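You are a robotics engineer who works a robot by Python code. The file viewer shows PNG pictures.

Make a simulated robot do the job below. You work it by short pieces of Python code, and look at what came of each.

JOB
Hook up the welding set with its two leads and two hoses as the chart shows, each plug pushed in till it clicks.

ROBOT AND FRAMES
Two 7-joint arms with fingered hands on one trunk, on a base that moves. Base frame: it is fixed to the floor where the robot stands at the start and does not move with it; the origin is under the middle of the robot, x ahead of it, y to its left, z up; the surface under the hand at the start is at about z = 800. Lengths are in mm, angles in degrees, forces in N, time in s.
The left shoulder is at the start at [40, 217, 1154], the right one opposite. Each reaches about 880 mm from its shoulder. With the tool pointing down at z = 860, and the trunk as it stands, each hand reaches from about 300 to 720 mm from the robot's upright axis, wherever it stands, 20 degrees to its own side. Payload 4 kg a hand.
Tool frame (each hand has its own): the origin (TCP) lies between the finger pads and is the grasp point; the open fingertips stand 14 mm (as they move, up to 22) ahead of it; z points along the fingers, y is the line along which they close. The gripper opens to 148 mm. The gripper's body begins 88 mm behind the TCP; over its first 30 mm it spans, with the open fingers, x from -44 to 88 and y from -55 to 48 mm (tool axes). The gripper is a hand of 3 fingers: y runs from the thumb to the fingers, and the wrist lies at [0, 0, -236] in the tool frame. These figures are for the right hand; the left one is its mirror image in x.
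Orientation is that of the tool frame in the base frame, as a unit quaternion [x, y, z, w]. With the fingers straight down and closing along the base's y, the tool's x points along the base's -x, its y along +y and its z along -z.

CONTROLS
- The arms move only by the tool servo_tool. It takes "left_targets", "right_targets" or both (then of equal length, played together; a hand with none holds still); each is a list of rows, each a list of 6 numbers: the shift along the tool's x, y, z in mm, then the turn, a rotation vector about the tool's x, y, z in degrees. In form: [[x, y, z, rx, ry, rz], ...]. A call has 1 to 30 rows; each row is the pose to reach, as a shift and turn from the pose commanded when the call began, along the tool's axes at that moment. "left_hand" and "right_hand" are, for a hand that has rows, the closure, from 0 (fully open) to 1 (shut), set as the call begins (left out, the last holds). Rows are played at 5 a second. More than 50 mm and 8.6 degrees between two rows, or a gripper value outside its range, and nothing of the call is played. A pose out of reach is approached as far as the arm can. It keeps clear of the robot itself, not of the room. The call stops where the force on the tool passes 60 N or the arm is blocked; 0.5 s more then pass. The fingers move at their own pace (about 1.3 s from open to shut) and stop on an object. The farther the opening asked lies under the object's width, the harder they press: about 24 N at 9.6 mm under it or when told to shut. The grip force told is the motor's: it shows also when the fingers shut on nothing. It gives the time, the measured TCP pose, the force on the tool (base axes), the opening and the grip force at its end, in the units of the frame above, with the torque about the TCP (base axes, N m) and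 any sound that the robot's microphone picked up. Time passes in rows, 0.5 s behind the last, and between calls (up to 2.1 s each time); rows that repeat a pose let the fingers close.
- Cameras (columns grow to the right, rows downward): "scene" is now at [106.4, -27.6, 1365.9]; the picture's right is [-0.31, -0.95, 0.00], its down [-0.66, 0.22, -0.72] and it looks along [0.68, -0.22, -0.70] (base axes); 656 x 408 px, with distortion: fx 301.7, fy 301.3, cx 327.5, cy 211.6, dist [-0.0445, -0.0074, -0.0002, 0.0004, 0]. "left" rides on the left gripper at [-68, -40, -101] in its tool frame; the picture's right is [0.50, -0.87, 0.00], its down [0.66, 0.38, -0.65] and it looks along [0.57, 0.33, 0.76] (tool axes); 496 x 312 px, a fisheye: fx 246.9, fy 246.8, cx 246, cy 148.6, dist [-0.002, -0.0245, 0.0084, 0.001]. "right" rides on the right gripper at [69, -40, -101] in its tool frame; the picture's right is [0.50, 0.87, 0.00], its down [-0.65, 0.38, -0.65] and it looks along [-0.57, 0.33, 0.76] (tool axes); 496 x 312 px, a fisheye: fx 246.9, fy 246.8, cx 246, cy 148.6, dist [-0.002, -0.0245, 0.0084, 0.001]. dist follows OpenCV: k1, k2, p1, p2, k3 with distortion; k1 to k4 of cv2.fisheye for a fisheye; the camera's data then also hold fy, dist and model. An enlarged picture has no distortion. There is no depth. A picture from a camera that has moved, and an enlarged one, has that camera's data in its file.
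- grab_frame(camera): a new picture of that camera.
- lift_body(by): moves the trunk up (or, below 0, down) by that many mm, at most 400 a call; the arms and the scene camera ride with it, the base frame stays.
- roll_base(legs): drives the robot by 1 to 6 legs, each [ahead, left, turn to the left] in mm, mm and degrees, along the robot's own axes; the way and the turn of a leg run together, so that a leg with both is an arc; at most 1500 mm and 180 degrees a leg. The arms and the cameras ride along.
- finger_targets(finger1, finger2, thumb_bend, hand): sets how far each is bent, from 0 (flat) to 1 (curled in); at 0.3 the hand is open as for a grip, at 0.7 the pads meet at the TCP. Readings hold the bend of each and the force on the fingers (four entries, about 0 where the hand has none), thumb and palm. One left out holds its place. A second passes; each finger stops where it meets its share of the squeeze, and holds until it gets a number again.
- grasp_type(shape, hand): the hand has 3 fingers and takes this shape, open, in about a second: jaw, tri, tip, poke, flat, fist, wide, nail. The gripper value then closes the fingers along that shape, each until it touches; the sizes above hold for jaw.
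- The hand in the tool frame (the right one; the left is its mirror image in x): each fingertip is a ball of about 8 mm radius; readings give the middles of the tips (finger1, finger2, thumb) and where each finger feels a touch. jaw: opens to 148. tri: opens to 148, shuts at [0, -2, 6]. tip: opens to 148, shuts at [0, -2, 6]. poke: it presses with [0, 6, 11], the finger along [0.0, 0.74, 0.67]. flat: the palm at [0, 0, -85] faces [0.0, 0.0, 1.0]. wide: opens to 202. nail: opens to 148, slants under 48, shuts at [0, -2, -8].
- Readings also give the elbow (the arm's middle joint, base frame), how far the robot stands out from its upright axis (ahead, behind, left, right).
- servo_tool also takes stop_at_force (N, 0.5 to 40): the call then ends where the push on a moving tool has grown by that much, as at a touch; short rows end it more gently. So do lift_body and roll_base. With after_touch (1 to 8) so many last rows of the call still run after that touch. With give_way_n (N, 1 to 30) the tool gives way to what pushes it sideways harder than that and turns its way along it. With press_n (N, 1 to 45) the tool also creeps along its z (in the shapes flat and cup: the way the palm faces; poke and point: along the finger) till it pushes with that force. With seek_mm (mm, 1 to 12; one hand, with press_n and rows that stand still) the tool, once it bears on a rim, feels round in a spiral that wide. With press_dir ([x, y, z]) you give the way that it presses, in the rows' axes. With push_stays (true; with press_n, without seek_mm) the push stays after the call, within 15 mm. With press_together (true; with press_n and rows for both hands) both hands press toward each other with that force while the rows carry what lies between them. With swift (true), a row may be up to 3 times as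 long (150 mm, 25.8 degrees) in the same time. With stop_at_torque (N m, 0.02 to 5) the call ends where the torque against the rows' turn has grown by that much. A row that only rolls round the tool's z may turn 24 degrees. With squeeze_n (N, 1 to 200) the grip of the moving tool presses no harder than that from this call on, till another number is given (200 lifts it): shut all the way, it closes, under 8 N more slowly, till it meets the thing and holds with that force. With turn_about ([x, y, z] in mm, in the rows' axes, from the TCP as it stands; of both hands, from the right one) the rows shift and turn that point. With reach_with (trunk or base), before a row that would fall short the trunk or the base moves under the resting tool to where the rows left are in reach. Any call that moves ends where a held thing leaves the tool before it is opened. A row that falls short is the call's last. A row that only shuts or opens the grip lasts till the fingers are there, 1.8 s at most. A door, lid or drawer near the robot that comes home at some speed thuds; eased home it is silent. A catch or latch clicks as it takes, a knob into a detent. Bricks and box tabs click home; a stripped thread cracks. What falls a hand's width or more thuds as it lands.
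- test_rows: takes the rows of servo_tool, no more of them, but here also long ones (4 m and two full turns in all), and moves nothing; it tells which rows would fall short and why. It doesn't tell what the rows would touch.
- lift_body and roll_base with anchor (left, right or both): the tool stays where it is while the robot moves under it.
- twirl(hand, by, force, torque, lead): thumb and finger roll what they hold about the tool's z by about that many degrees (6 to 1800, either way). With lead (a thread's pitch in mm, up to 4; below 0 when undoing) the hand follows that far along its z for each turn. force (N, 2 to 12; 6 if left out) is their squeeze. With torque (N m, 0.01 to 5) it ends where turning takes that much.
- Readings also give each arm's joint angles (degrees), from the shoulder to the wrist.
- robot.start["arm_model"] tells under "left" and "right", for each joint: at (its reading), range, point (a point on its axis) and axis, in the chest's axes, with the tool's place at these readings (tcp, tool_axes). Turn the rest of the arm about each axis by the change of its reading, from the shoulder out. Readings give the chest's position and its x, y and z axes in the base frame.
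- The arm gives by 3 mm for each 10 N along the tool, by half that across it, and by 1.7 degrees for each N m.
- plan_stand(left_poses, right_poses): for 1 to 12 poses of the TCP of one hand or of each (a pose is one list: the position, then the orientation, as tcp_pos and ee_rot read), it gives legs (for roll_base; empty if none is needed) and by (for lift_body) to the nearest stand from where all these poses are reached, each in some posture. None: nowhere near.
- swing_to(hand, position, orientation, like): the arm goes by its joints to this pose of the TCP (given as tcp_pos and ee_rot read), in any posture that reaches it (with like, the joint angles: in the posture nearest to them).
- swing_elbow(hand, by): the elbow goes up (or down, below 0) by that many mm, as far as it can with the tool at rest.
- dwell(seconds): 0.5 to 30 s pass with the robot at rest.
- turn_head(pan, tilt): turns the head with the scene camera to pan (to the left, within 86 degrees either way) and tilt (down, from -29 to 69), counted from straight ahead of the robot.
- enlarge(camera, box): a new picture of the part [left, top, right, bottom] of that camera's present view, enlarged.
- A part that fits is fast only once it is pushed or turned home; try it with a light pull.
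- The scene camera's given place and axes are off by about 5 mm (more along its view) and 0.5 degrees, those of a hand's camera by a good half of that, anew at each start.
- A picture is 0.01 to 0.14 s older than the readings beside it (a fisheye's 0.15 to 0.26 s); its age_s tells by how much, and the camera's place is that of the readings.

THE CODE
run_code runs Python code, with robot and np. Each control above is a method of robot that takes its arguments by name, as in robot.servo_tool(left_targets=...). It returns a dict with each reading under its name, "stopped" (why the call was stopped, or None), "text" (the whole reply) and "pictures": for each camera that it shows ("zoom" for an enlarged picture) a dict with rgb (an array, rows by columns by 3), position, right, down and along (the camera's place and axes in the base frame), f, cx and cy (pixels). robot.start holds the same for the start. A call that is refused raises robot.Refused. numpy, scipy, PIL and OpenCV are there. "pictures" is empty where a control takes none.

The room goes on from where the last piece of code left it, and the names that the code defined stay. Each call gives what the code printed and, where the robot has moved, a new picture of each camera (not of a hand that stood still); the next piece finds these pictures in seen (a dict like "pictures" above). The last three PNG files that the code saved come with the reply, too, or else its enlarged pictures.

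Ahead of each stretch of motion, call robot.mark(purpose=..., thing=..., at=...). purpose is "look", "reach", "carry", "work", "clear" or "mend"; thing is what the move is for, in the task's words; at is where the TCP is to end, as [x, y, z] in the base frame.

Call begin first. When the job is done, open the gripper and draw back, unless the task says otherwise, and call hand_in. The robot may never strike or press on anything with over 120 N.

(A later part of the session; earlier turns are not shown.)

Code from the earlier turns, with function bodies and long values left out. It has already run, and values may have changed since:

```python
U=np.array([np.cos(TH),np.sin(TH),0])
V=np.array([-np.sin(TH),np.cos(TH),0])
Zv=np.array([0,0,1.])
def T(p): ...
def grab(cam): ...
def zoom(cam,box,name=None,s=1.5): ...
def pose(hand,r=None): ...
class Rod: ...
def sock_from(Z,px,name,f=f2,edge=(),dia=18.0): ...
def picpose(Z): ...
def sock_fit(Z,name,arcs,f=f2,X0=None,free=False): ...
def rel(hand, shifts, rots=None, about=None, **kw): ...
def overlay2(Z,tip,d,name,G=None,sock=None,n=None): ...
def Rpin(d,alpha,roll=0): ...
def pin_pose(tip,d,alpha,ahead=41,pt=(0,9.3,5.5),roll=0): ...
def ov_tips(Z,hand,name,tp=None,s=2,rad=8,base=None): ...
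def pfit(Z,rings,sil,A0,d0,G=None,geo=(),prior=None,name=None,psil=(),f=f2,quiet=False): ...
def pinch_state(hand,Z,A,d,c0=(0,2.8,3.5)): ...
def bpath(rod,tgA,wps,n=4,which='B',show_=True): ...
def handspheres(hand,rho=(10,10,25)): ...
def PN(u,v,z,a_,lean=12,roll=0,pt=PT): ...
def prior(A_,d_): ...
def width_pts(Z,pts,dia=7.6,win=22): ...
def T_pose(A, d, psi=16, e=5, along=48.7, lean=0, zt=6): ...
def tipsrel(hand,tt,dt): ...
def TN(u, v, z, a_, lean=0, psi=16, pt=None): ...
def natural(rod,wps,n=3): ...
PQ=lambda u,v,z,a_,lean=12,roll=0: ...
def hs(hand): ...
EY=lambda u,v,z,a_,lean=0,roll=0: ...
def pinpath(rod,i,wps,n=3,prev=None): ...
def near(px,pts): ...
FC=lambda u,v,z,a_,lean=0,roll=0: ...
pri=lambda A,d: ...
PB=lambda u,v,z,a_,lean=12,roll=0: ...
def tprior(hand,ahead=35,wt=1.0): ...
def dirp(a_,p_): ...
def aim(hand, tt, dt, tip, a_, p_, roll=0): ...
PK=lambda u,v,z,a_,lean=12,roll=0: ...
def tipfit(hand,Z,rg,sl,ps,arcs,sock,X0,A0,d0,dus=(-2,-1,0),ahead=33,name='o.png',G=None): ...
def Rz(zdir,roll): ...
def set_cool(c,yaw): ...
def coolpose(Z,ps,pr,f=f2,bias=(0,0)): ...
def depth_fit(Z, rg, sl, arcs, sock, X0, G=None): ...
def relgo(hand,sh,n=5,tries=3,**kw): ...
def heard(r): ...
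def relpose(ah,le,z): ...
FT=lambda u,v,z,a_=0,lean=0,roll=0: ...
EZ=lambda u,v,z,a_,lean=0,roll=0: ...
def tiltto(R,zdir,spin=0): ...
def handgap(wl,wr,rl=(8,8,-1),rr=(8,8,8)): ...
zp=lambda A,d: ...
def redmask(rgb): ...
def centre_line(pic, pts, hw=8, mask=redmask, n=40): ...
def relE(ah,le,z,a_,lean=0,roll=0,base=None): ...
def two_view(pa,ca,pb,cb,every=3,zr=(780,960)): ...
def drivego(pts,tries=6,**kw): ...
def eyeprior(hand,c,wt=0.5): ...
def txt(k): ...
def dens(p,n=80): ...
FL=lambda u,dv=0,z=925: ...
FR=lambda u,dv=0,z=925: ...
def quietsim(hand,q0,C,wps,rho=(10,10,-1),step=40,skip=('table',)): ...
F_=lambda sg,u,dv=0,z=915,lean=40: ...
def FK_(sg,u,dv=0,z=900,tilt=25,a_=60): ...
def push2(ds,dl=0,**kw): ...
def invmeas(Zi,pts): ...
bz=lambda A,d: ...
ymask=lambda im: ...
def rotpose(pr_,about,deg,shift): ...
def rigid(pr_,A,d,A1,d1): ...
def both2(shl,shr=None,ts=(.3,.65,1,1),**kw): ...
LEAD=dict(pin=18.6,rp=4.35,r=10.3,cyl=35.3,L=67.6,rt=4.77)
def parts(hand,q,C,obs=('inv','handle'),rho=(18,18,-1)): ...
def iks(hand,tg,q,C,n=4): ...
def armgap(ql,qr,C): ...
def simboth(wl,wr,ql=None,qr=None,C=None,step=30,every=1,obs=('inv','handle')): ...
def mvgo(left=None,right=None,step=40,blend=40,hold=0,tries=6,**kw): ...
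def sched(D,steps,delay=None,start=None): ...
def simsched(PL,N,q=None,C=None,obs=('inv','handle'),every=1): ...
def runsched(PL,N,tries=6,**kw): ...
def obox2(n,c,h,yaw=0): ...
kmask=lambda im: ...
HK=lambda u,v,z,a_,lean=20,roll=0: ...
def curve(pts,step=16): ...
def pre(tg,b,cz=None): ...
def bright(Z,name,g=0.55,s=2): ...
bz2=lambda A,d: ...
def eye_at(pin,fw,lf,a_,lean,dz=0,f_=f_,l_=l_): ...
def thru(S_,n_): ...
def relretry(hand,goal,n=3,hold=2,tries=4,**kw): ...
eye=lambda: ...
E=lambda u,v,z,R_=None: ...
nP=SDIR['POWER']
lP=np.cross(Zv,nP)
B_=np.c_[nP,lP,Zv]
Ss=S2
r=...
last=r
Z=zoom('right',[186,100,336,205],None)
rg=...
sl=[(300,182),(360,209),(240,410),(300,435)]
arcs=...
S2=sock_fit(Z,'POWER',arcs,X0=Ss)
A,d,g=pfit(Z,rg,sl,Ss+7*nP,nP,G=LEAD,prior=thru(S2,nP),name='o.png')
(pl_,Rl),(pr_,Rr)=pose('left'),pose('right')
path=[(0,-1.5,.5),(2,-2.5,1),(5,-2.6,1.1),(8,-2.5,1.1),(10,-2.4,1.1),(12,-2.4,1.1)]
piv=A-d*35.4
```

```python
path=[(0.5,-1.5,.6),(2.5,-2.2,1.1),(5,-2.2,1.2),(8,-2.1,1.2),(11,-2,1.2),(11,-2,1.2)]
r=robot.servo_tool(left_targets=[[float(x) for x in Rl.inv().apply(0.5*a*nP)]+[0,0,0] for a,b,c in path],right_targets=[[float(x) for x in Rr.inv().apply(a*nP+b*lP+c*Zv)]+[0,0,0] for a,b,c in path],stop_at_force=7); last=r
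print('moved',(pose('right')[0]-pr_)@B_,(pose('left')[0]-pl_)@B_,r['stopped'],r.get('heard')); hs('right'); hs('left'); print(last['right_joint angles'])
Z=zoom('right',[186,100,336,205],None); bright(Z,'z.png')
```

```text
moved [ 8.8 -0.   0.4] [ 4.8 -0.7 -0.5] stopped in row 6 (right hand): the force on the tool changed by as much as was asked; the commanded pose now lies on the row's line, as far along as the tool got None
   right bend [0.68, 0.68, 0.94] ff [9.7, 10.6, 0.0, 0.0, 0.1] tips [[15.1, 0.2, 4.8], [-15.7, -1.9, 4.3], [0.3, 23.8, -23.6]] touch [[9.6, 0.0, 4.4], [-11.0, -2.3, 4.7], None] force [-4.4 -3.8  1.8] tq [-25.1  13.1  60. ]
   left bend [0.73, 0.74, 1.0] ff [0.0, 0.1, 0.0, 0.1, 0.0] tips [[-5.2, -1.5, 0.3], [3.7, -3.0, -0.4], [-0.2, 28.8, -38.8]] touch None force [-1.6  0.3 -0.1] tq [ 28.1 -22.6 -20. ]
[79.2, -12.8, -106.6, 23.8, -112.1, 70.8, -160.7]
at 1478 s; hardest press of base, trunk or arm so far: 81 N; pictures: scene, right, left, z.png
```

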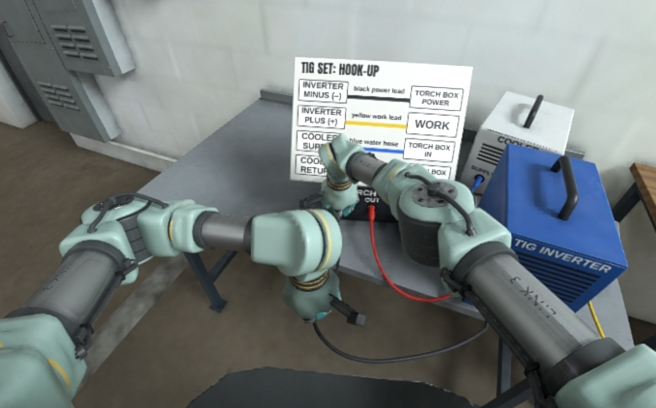

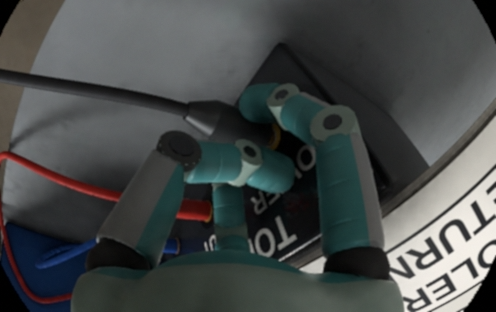

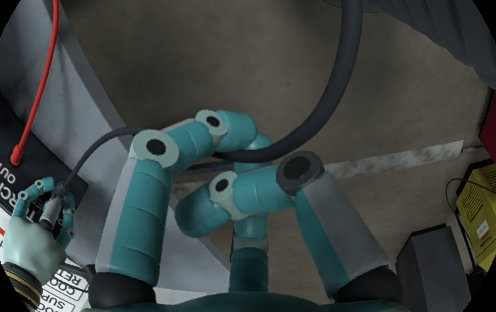

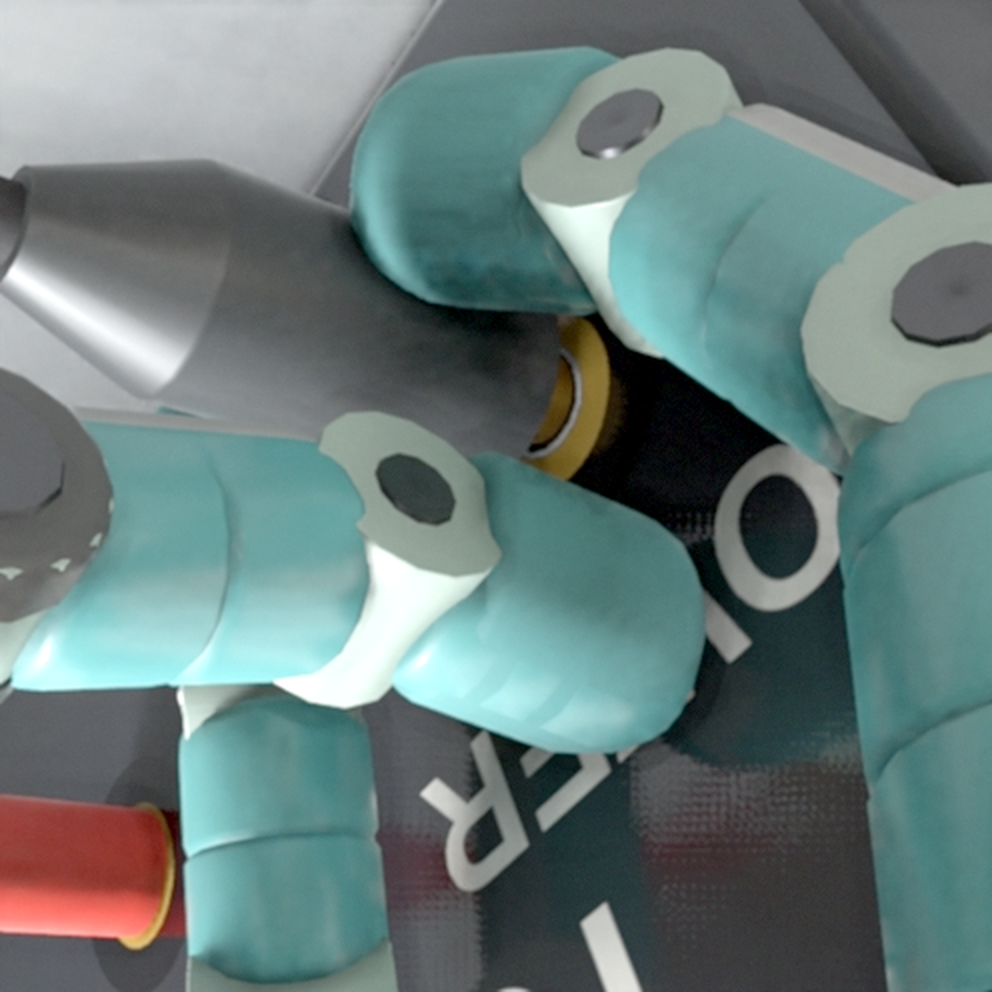

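```python
rg={'tail':[(25,190),(24,215),(18,245),(7,268)],'cone':[(225,195),(227,240),(218,295),(198,345),(172,383)],'face':[(557,322),(559,360),(550,400),(535,438)]}
sl=[(260,178),(330,205),(200,408),(260,428)]
arcs={18:[(585,321),(604,348),(611,385),(604,425),(588,456),(570,477)],10.4:[(562,350),(577,378),(576,408),(562,438),(540,453)]}
Sf=sock_fit(Z,'POWER',arcs,X0=Ss,free=True); S2=sock_fit(Z,'POWER',arcs,X0=Ss)
A,d,g=pfit(Z,rg,sl,Ss+11*nP,nP,G=LEAD); print('free',(A-S2)@B_)
A,d,g=pfit(Z,rg,sl,Ss+11*nP,nP,G=LEAD,prior=thru(S2,nP)); print('thru',(A-S2)@B_); pinch_state('right',Z,A,d)
print(np.degrees(np.arctan2(nP@V,nP@U)))
gl=grab('left'); Zl=zoom('left',[0,130,110,240],None); bright(Zl,'zl.png')
```

```text
socket [432.6  64.1 860.7] rms 0.18
socket [438.7  62.6 856. ] rms 0.23
pfit rms 0.24 tip [446.9  67.  856.4] az 17.8 pitch -0.5 {}
free [9.2 1.5 0.4]
pfit rms 0.32 tip [448.6  65.9 856.2] az 17.3 pitch 1.4 {}
thru [10.4 -0.2  0.3]
  in hand: tip [-5.8 34.2 15.9] a_rel 16.1 yaw -4.0 ahead 33.9 pivot [-3.5  1.7  6.5]
19.0
at 1478 s; hardest press of base, trunk or arm so far: 81 N; pictures: zl.png
```

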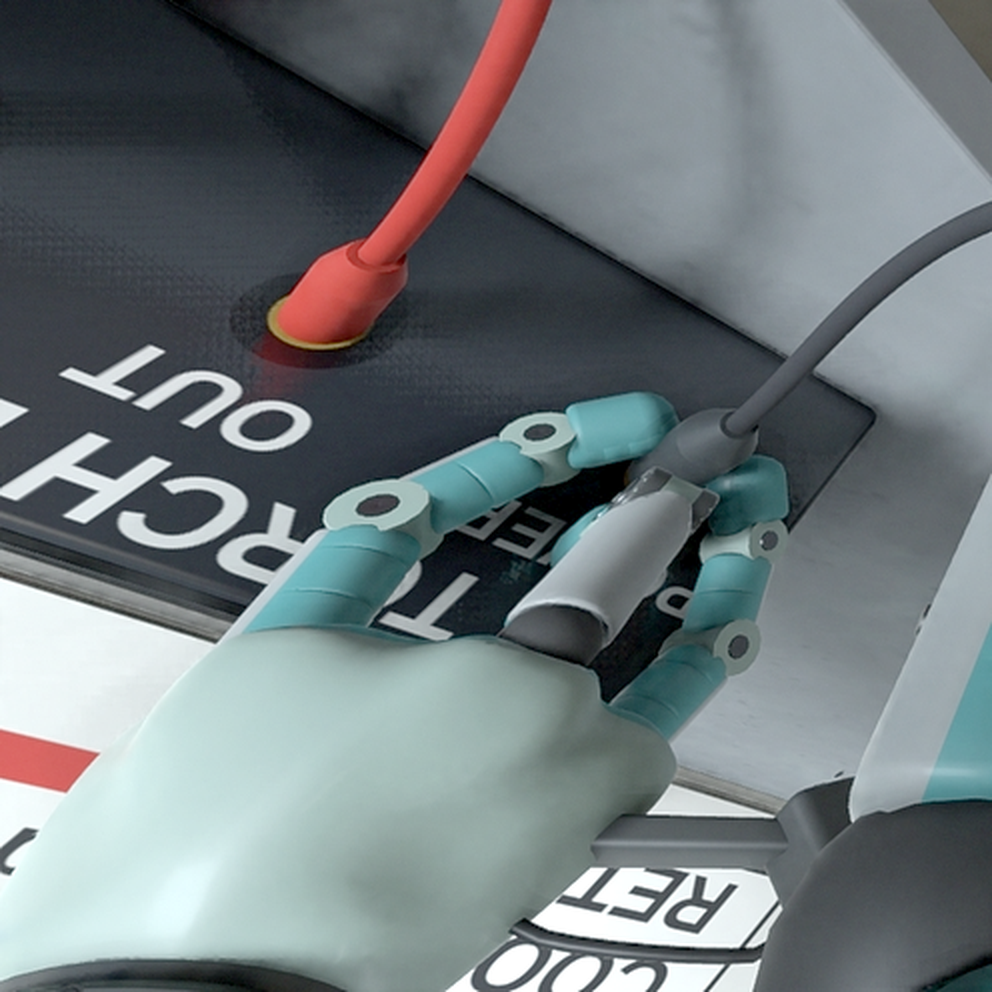

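```python
r=robot.finger_targets(finger1=0.62,finger2=0.62,hand='right'); last=r; hs('right'); hs('left'); print(r['stopped'],r.get('heard'),T(pose('right')[0]))
Z=zoom('right',[176,100,326,205],None); bright(Z,'z.png')
```

```text
right bend [0.62, 0.62, 0.94] ff [0.0, 0.0, 0.1, 0.1, 2.8] tips [[24.8, 5.0, 4.3], [-25.3, 4.6, 3.7], [0.1, 24.0, -29.1]] touch [None, None, [-4.3, 32.7, -23.7]] force [-2.4 -1.5  1. ] tq [  42.6 -101.9  -50. ]
   left bend [0.73, 0.74, 1.0] ff [0.0, 0.1, 0.1, 0.0, 0.0] tips [[-5.2, -1.5, 0.3], [3.7, -3.0, -0.4], [-0.3, 27.2, -40.9]] touch None force [-1.4 -0.2  0.5] tq [-25.1  13.1 -40. ]
None None [412.9  59.5 863.4]
at 1480 s; hardest press of base, trunk or arm so far: 81 N; pictures: scene, right, z.png
```

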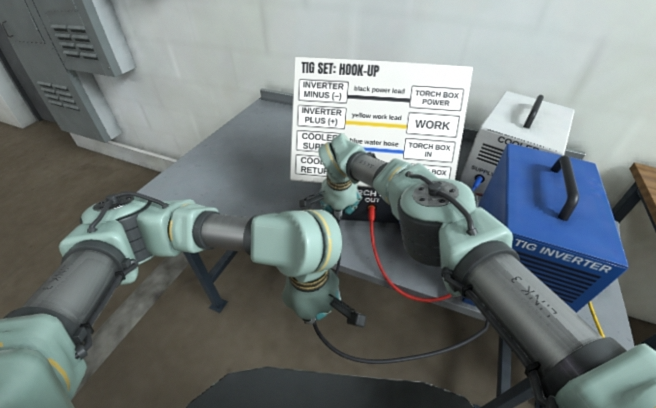

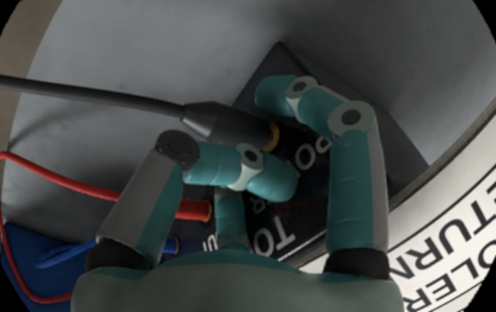

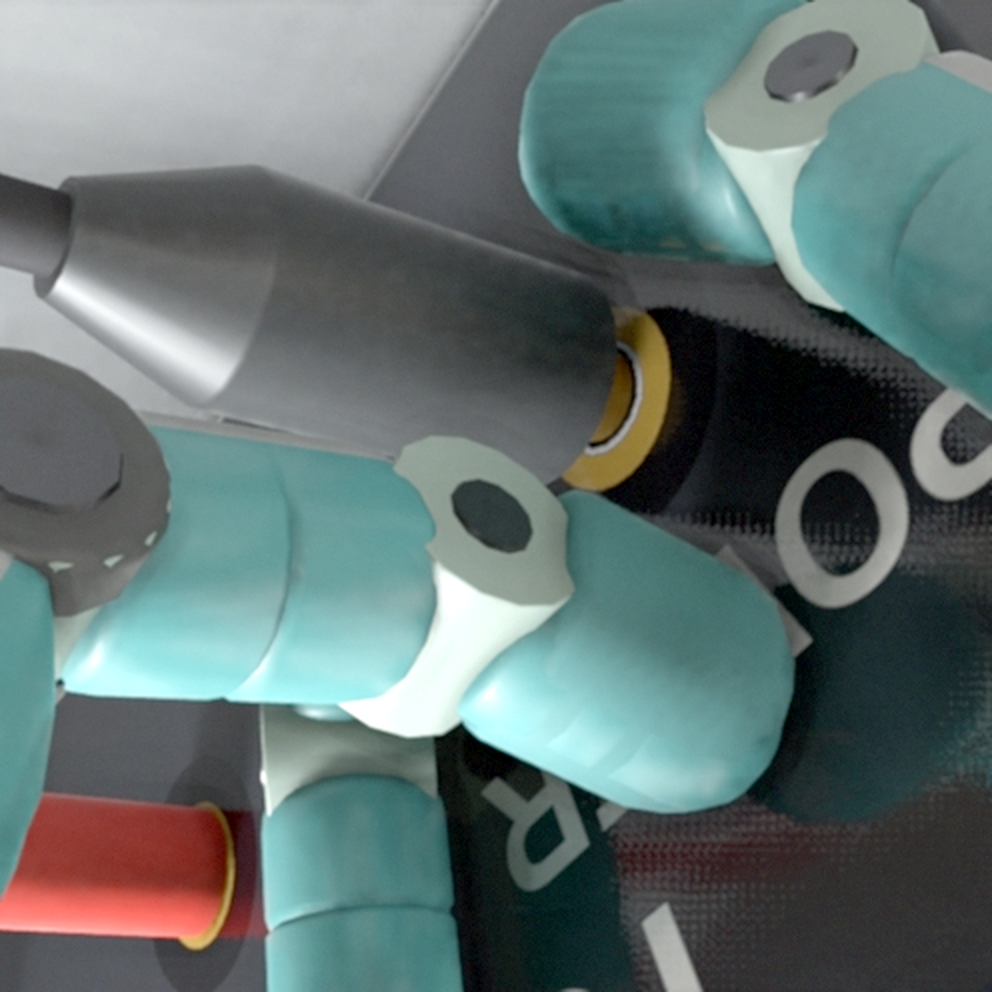

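```python
rg={'tail':[(75,200),(73,228),(66,255),(55,282)],'cone':[(275,200),(275,250),(264,305),(245,355),(220,395)],'face':[(612,305),(616,350),(608,400),(590,440),(570,466)]}
sl=[(310,183),(400,213),(500,247),(570,271),(260,418),(340,443)]
arcs={18:[(635,309),(660,333),(670,375),(664,420),(645,460),(615,486),(585,490),(565,480)],10.4:[(620,345),(636,368),(637,398),(624,430),(600,449),(587,449)]}
Sf=sock_fit(Z,'POWER',arcs,X0=Ss,free=True); S2=sock_fit(Z,'POWER',arcs,X0=Ss)
A,d,g=pfit(Z,rg,sl,Ss+11*nP,nP,G=LEAD); print('free',(A-S2)@B_,(A-Sf)@B_); tl1=A-67.6*d
A,d,g=pfit(Z,rg,sl,Ss+11*nP,nP,G=LEAD,prior=thru(S2,nP)); print('thru',(A-S2)@B_); pinch_state('right',Z,A,d); tl2=A-67.6*d
print(T(tl1),T(tl2))
Rt=Rpin(nP,22); tail=(tl1+tl2)/2; Pt=tail-Rt.apply([-0.7,7.5,4.3]); P,R=pose('right'); print(T(Pt),(Pt-P)@B_,np.degrees((Rt*R.inv()).as_rotvec())@B_)
```

```text
socket [434.7  64.5 860. ] rms 0.19
socket [438.3  63.6 857.3] rms 0.24
pfit rms 0.17 tip [447.7  67.4 857.6] az 18.6 pitch 0.2 {}
free [10.1  0.6  0.3] [13.2 -1.5 -2.4]
pfit rms 0.20 tip [448.4  67.1 857.4] az 18.5 pitch 0.9 {}
thru [10.7  0.   0.1]
  in hand: tip [-5.4 32.9 15.4] a_rel 16.8 yaw -2.8 ahead 32.4 pivot [-3.8  1.8  6. ]
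[383.6  45.9 857.4] [384.3  45.6 856.4]
[375.6  43.6 858.1] [-40.4  -2.9  -5.3] [-0.3 -4.1 -2.3]
at 1480 s; hardest press of base, trunk or arm so far: 81 N; pictures: none, as the robot has not moved
```

```python
sh=Pt-P; rv=np.degrees((Rt*R.inv()).as_rotvec())
robot.mark(purpose='reach',thing='black power lead plug (tail)',at=[float(x) for x in Pt])
a=sh@nP; lat=sh-a*nP
ts=[(.15,.5),(.45,.85),(.75,1),(.95,1),(1,1),(1,1)]
r=rel('right',[a*nP*t+(lat@lP)*lP*s+lat[2]*Zv*t for t,s in ts],[rv*t for t,s in ts])
print(T(pose('right')[0]),last['right_joint angles'])
Z=zoom('right',[240,100,390,205],None); bright(Z,'z.png')
```

```text
moved [-39.  -17.2  -5.4] | None | heard None | F [-0.5 -0.5 -0.4]
   right bend [0.62, 0.62, 0.93] ff [0.0, 0.0, 0.0, 0.0, 0.0] tips [[20.2, 11.1, 6.0], [-20.0, 10.6, 6.4], [0.1, 23.2, -25.4]] touch None force [-0.5 -0.5 -0.4] tq [-12.5   6.5  30. ]
[373.9  42.3 858. ] [83.8, -1.4, -112.4, 58.7, -124.8, 68.2, -128.7]
at 1482 s; hardest press of base, trunk or arm so far: 81 N; pictures: scene, right, z.png
```

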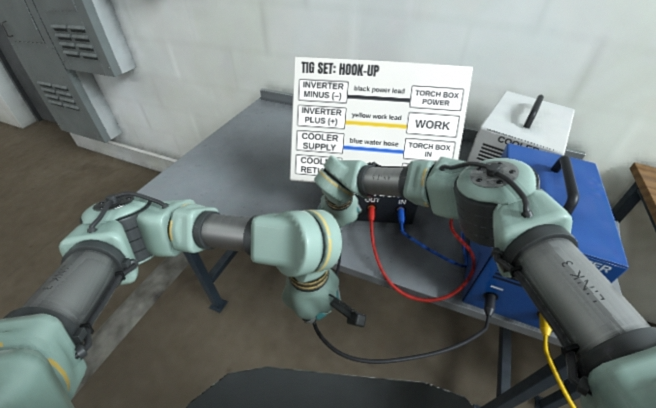

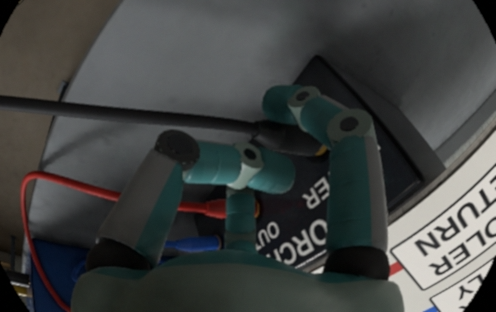

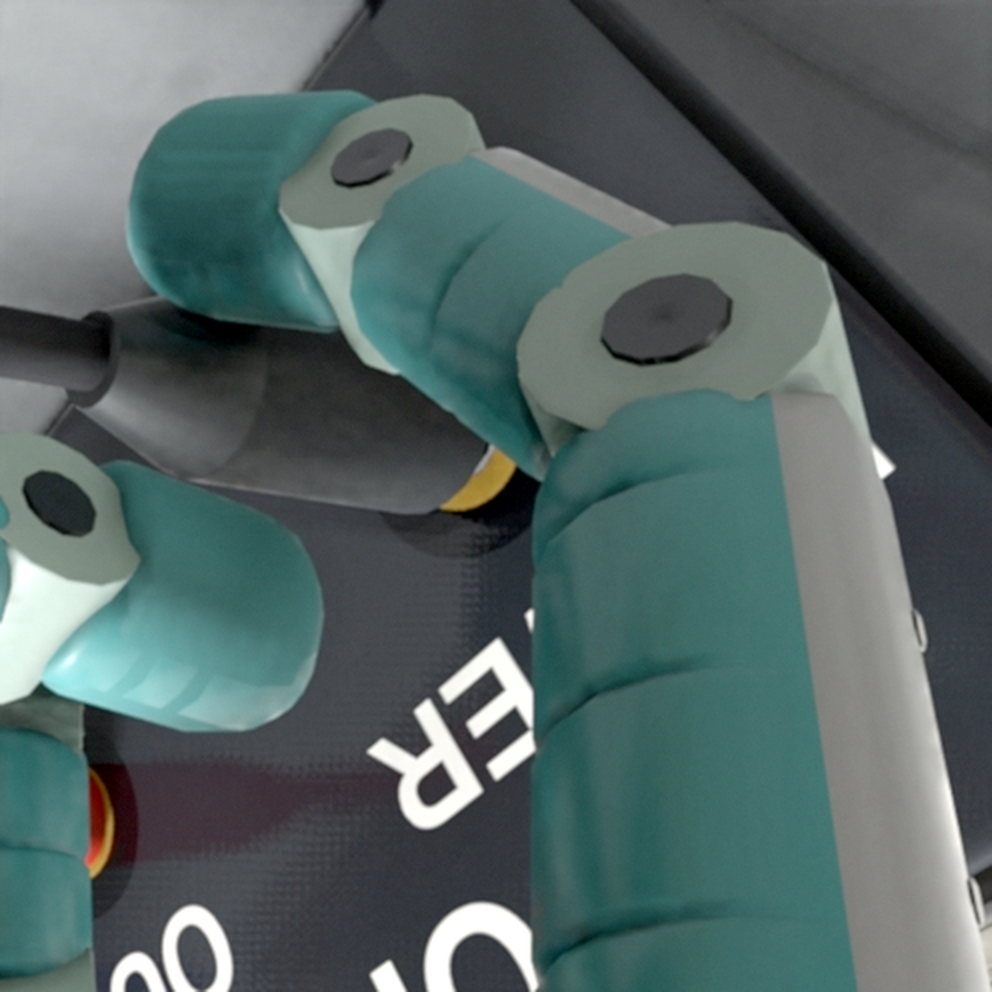

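```python
rg={'tail':[(112,318),(120,345),(115,378),(98,402)],'cone':[(268,345),(264,395),(250,440),(225,470)],'face':[(484,450),(468,480),(445,503)]}
sl=[(260,490),(340,503),(410,513)]
A,d,g=pfit(Z,rg,sl,Ss+10.5*nP,nP,G=LEAD,prior=thru(S2,nP),name='o.png'); print('thru',(A-S2)@B_)
P,R=pose('right'); print('tail in tool',R.inv().apply(A-67.6*d-P),'by earlier',R.inv().apply(tail-P))
```

```text
pfit rms 0.28 tip [450.6  68.  857.9] az 20.1 pitch 2.0 {}
thru [13.1  0.2  0.6]
tail in tool [-2.1 11.5  7.4] by earlier [-0.   9.5  5. ]
at 1482 s; hardest press of base, trunk or arm so far: 81 N; pictures: o.png
```

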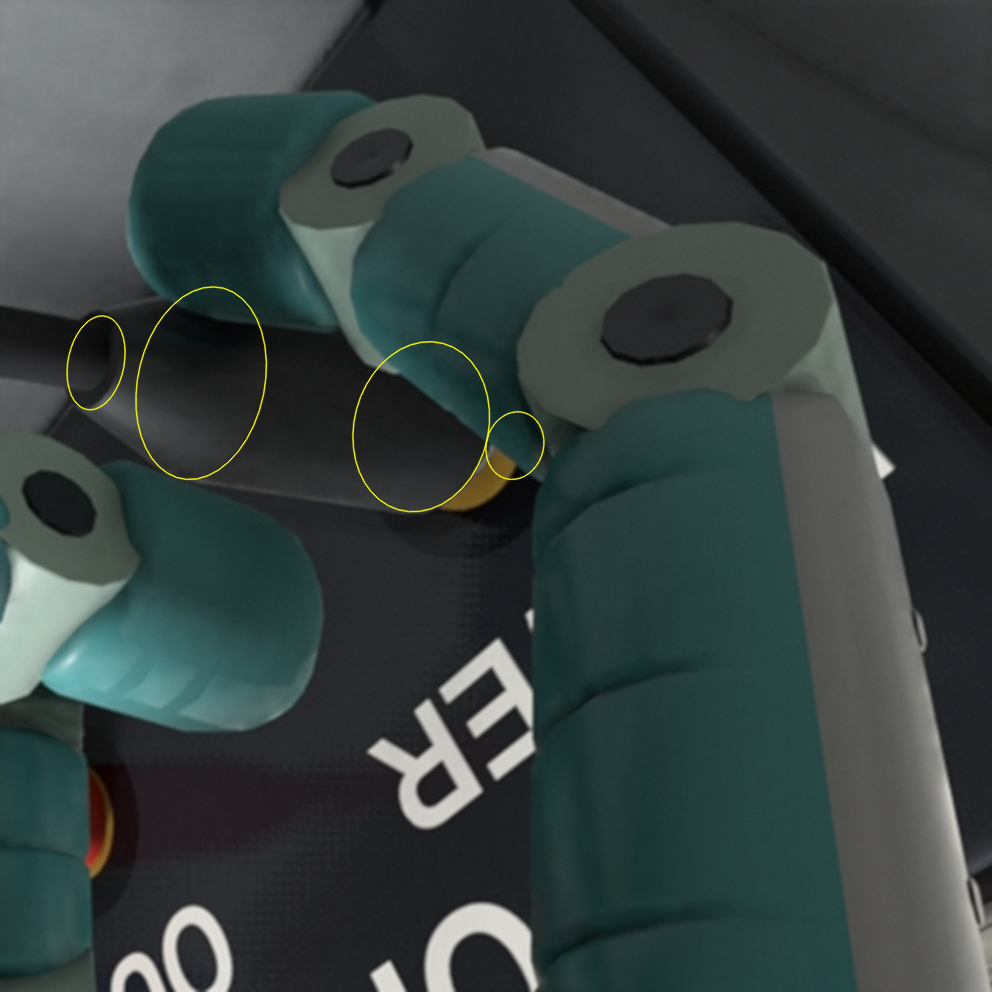

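```python
robot.mark(purpose='work',thing='push black power lead plug home in TORCH BOX POWER',at=[float(x) for x in pose('right')[0]+25*nP])
r=robot.finger_targets(finger1=0.9,finger2=0.9,hand='right'); last=r; hs('right'); print(r['stopped'],r.get('heard'),T(pose('right')[0]))
Z=zoom('right',[220,95,370,200],None); bright(Z,'z.png')
```

```text
right bend [0.7, 0.71, 0.93] ff [3.2, 1.1, 0.0, 0.0, 0.0] tips [[11.1, 3.5, 2.2], [-9.0, 3.2, 0.8], [0.1, 22.7, -26.6]] touch [[6.1, 6.5, 3.7], [-3.5, 8.5, 3.2], None] force [ 3.4  2.4 -0.1] tq [ 21.6 -35.1  20. ]
None None [377.6  42.5 857.6]
at 1483 s; hardest press of base, trunk or arm so far: 81 N; pictures: scene, z.png
```

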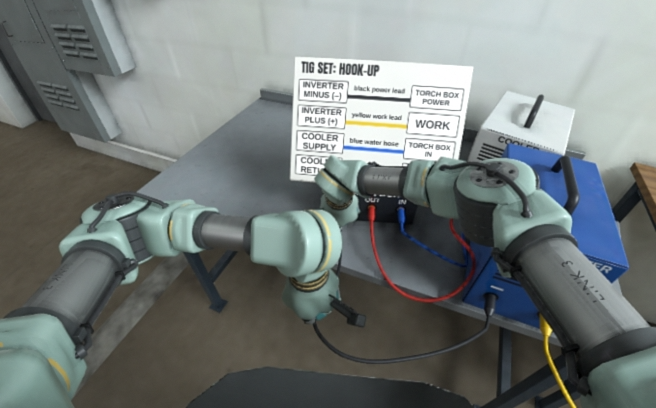

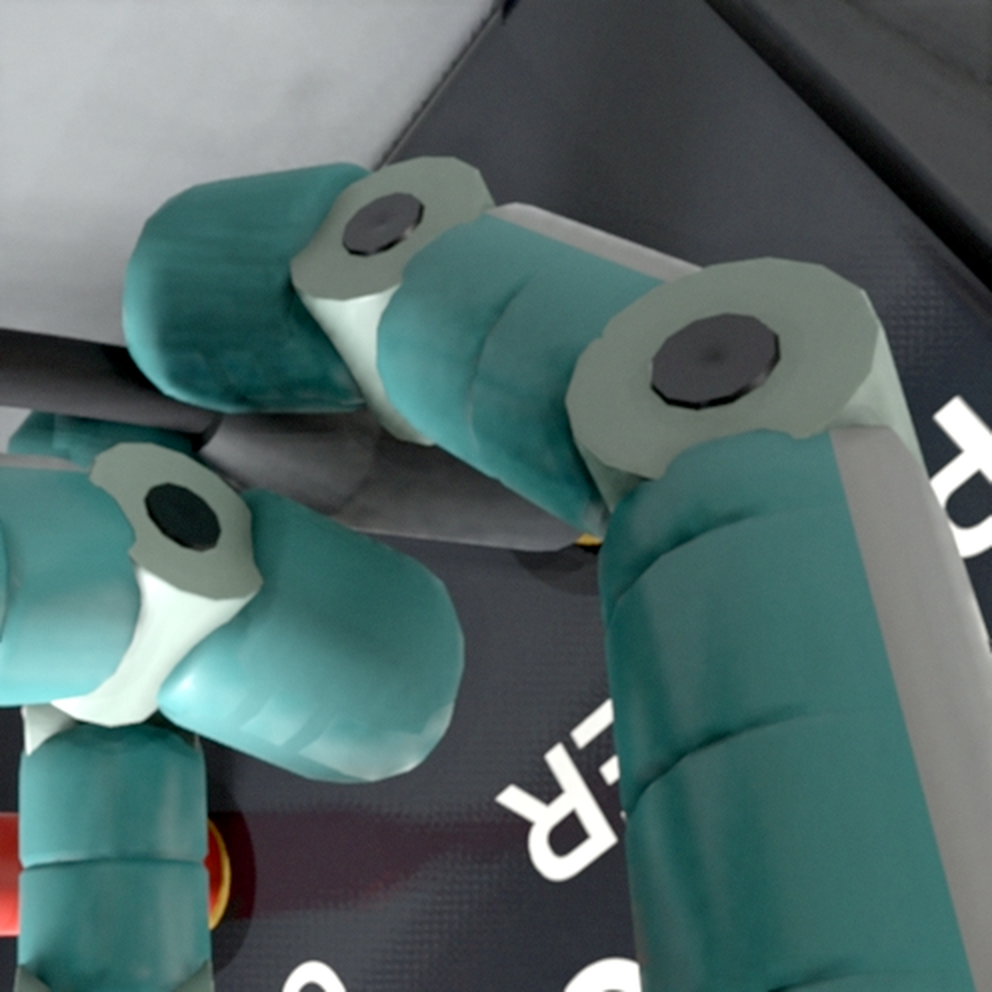

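```python
pr0=pose('right')[0]
r=both2(5*nP,14*nP,ts=(.25,.5,.75,1,1),stop_at_force=20)
print((pose('right')[0]-pr0)@B_, np.array(last['right_contact_force'])@B_)
Z=zoom('right',[220,95,370,200],None); bright(Z,'z.png')
```

```text
moved L [ 3.5  2.3 -0.1] R [7.2 3.1 0.4] | None | heard None | F [-1.8  0.6  0.3] [-9.1 -3.8  1.8]
   left bend [0.73, 0.74, 1.0] ff [0.0, 0.0, 0.0, 0.0, 0.0] tips [[-5.2, -1.5, 0.3], [3.7, -3.0, -0.4], [0.3, 27.7, -38.7]] touch None force [-1.8  0.6  0.3] tq [-12.5   6.5   0. ]
   right bend [0.72, 0.72, 0.94] ff [6.4, 3.9, 0.0, 0.0, 0.0] tips [[10.3, -2.8, 0.2], [-9.6, -3.1, -1.2], [0.3, 23.3, -28.3]] touch [[5.3, -0.6, 0.6], [-4.6, 0.7, 0.0], None] force [-9.1 -3.8  1.8] tq [ 28.1 -22.6  10. ]
[7.8 0.6 0.4] [-9.8 -0.6  1.8]
at 1484 s; hardest press of base, trunk or arm so far: 81 N; pictures: scene, right, left, z.png
```

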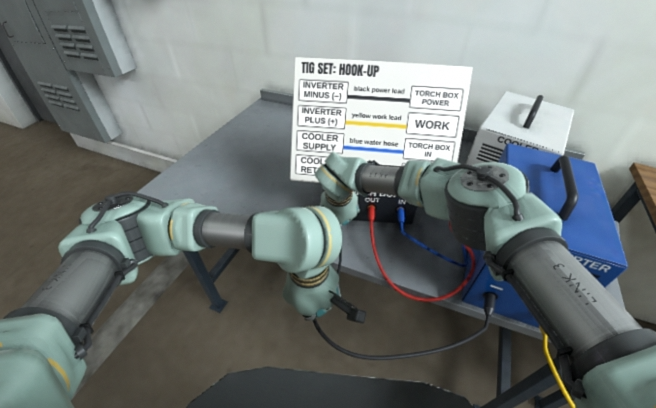

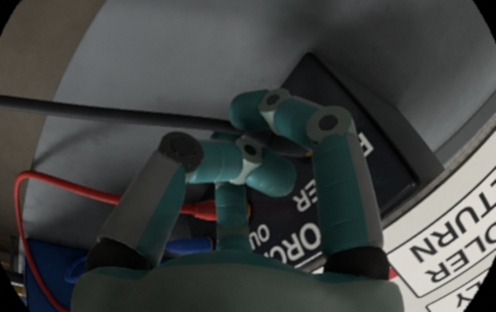

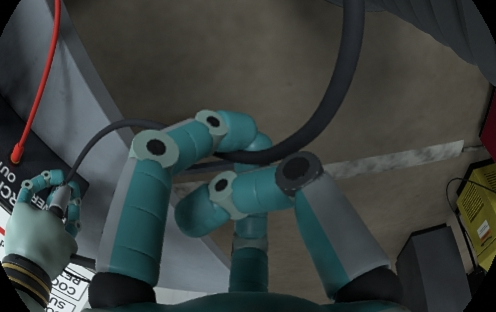

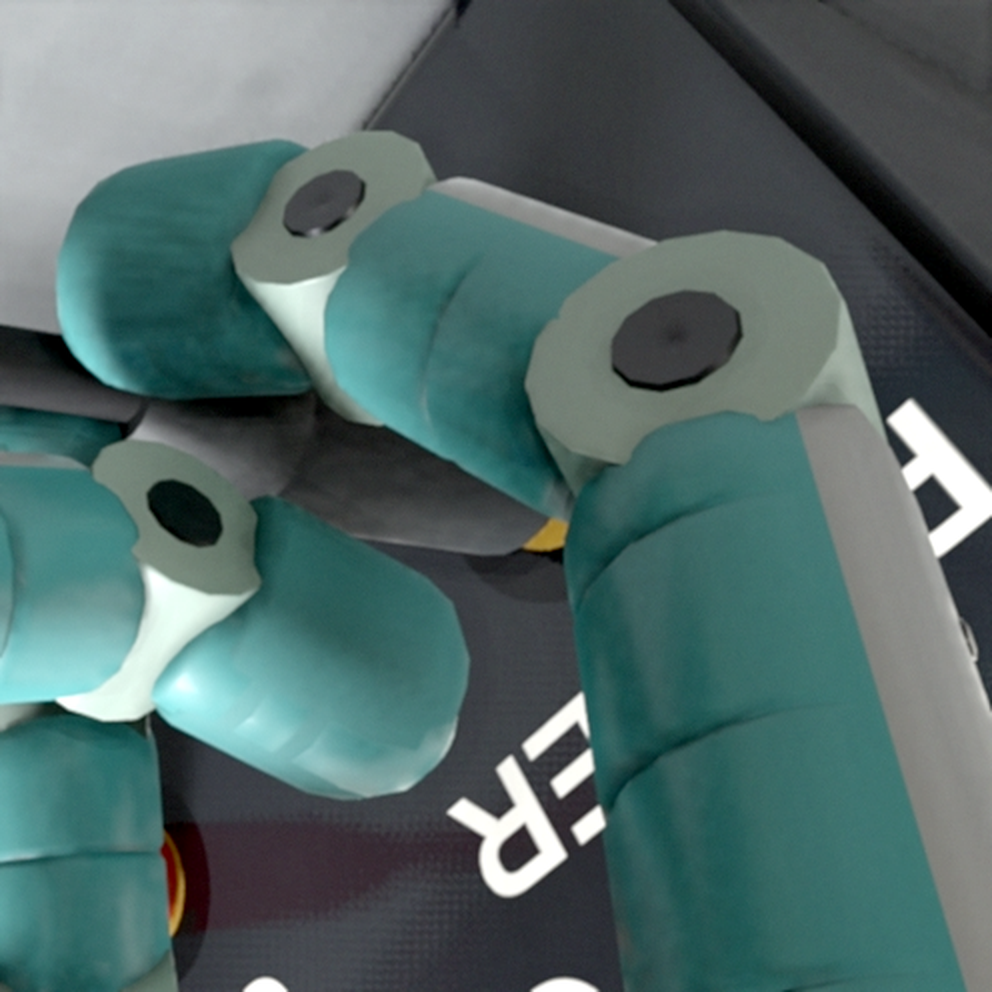

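```python
r=rel('right',[nP*s for s in (6,12,18,24,28,28)],stop_at_force=20)
print((pose('right')[0]-pr0)@B_, np.array(last['right_contact_force'])@B_, last['right_joint angles']); hs('left')
Z=zoom('right',[205,95,355,200],None); bright(Z,'z.png'); Zl=zoom('left',[0,130,110,240],None); bright(Zl,'zl.png')
```

```text
moved [17.3 11.3 -1.1] | None | heard snap | F [-24.   -9.7   3.1]
   right bend [0.74, 0.74, 0.95] ff [12.5, 12.6, 0.0, 0.1, 0.0] tips [[9.6, -10.6, -4.0], [-10.3, -11.3, -5.1], [-0.7, 23.2, -27.3]] touch [[4.8, -8.9, -3.1], [-4.5, -8.5, -3.3], None] force [-24.   -9.7   3.1] tq [ 0.5 31.6  0. ]
    ['heard: snap']
[27.9  5.7 -0.7] [-25.8  -1.3   3.1] [80.5, -7.9, -109.8, 38.5, -117.3, 67.2, -144.4]
   left bend [0.73, 0.74, 1.0] ff [0.0, 0.0, 0.0, 0.0, 0.0] tips [[-5.2, -1.5, 0.3], [3.7, -3.0, -0.4], [0.3, 27.7, -38.7]] touch None force [-1.1 -0.5  0.1] tq [ -3.5 -22.1  10. ]
at 1486 s; hardest press of base, trunk or arm so far: 81 N; pictures: scene, right, z.png, zl.png
```

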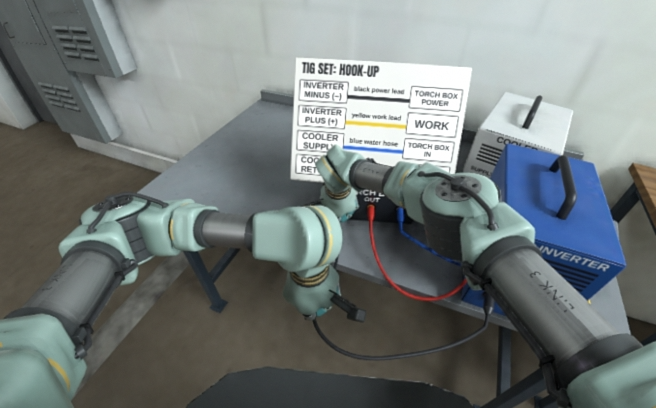

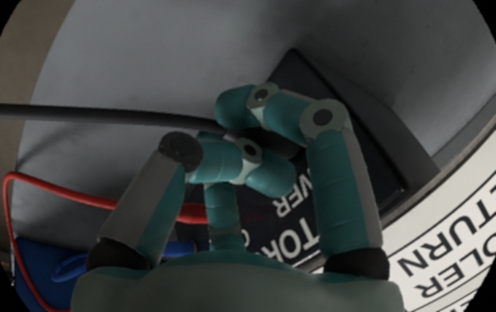

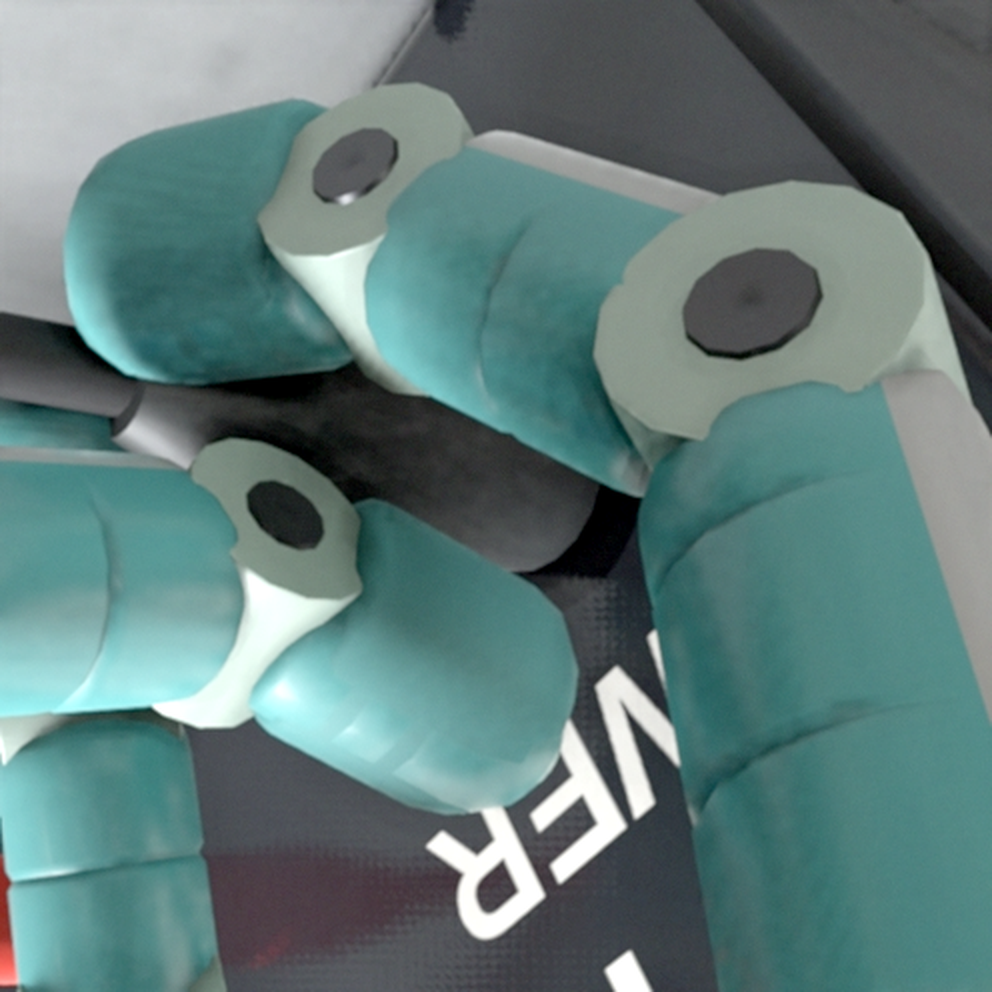

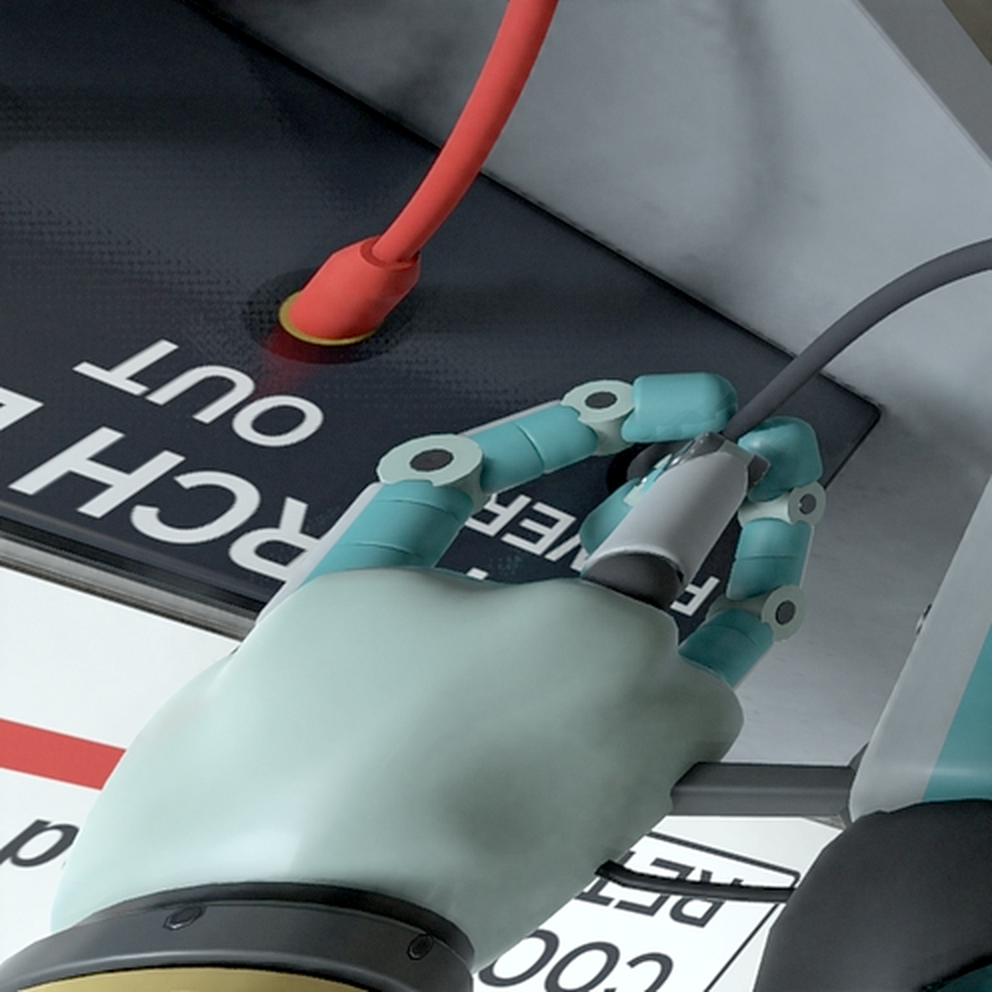

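```python
robot.mark(purpose='work',thing='light pull on the black power lead plug in TORCH BOX POWER',at=[float(x) for x in pose('right')[0]-22*nP])
r=rel('right',[-nP*s for s in (9,18,26,31,31,31)])
print((pose('right')[0]-pr0)@B_, np.array(last['right_mean force'])@B_); hs('left')
Z=zoom('right',[220,95,370,200],None); bright(Z,'z.png')
```

```text
moved [-14.9  -8.6   1.1] | None | heard None | F [4.3 5.3 1.6]
   right bend [0.7, 0.71, 0.95] ff [6.7, 3.2, 0.1, 0.0, 0.1] tips [[10.8, 3.4, 2.0], [-7.9, 2.8, 0.9], [-0.7, 23.2, -27.3]] touch [[7.6, 6.4, 2.2], [-2.8, 5.7, 1.5], None] force [4.6 6.1 2. ] tq [-12.   38.1  60. ]
[11.   2.4  0.4] [5.8 3.6 1.6]
   left bend [0.73, 0.74, 1.0] ff [0.0, 0.0, 0.0, 0.0, 0.0] tips [[-5.2, -1.5, 0.3], [3.7, -3.0, -0.4], [0.5, 28.2, -40.1]] touch None force [-0.6 -0.5 -1. ] tq [-22.6 -28.1  20. ]
at 1488 s; hardest press of base, trunk or arm so far: 81 N; pictures: scene, right, z.png
```

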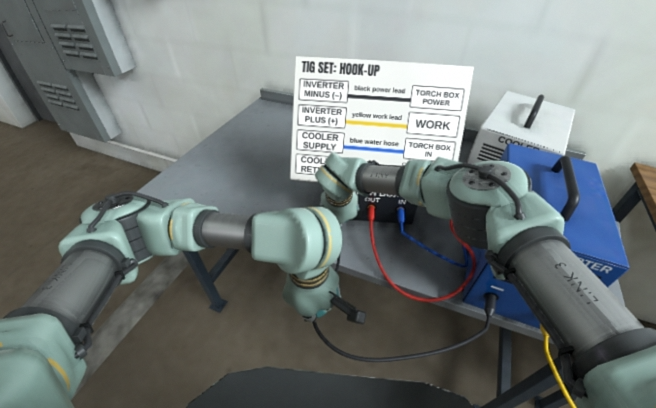

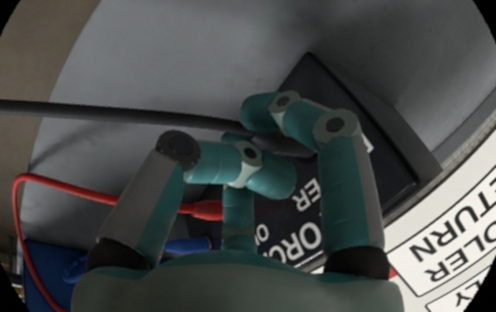

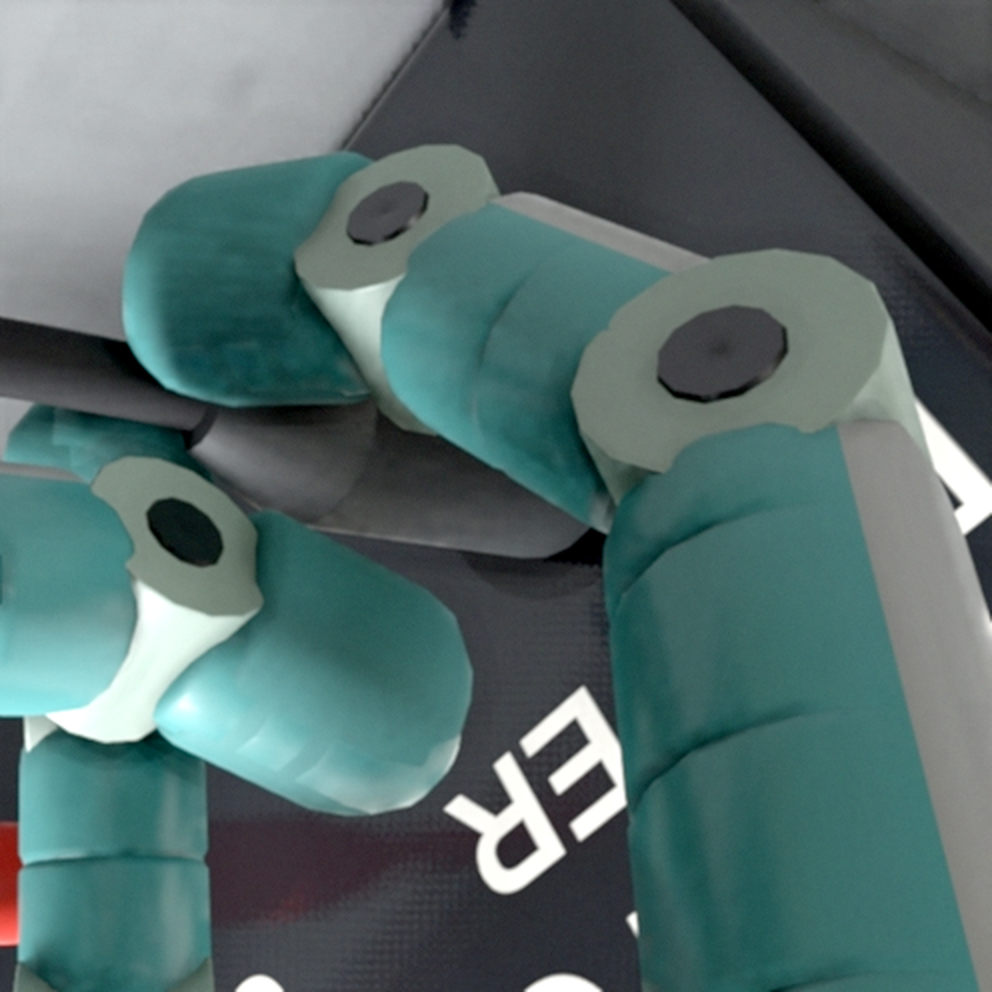

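```python
r=rel('right',[-nP*s+lP*0.3*s for s in (3,5,5,5)])
print((pose('right')[0]-pr0)@B_, np.array(last['right_mean force'])@B_)
Z=zoom('right',[220,95,370,200],None); bright(Z,'z.png')
```

```text
moved [-2.7 -1.2 -1. ] | None | heard None | F [8.1 5.1 1.8]
   right bend [0.7, 0.71, 0.95] ff [4.6, 2.2, 0.0, 0.0, 0.0] tips [[11.0, 3.8, 2.5], [-8.7, 4.5, 1.3], [-0.7, 23.2, -27.3]] touch [[7.6, 8.1, 3.7], [-3.2, 8.3, 2.3], None] force [8.1 4.8 1. ] tq [ -6.5 -12.5  10. ]
[ 8.1  2.2 -0.6] [9.3 2.2 1.8]
at 1490 s; hardest press of base, trunk or arm so far: 81 N; pictures: scene, z.png
```

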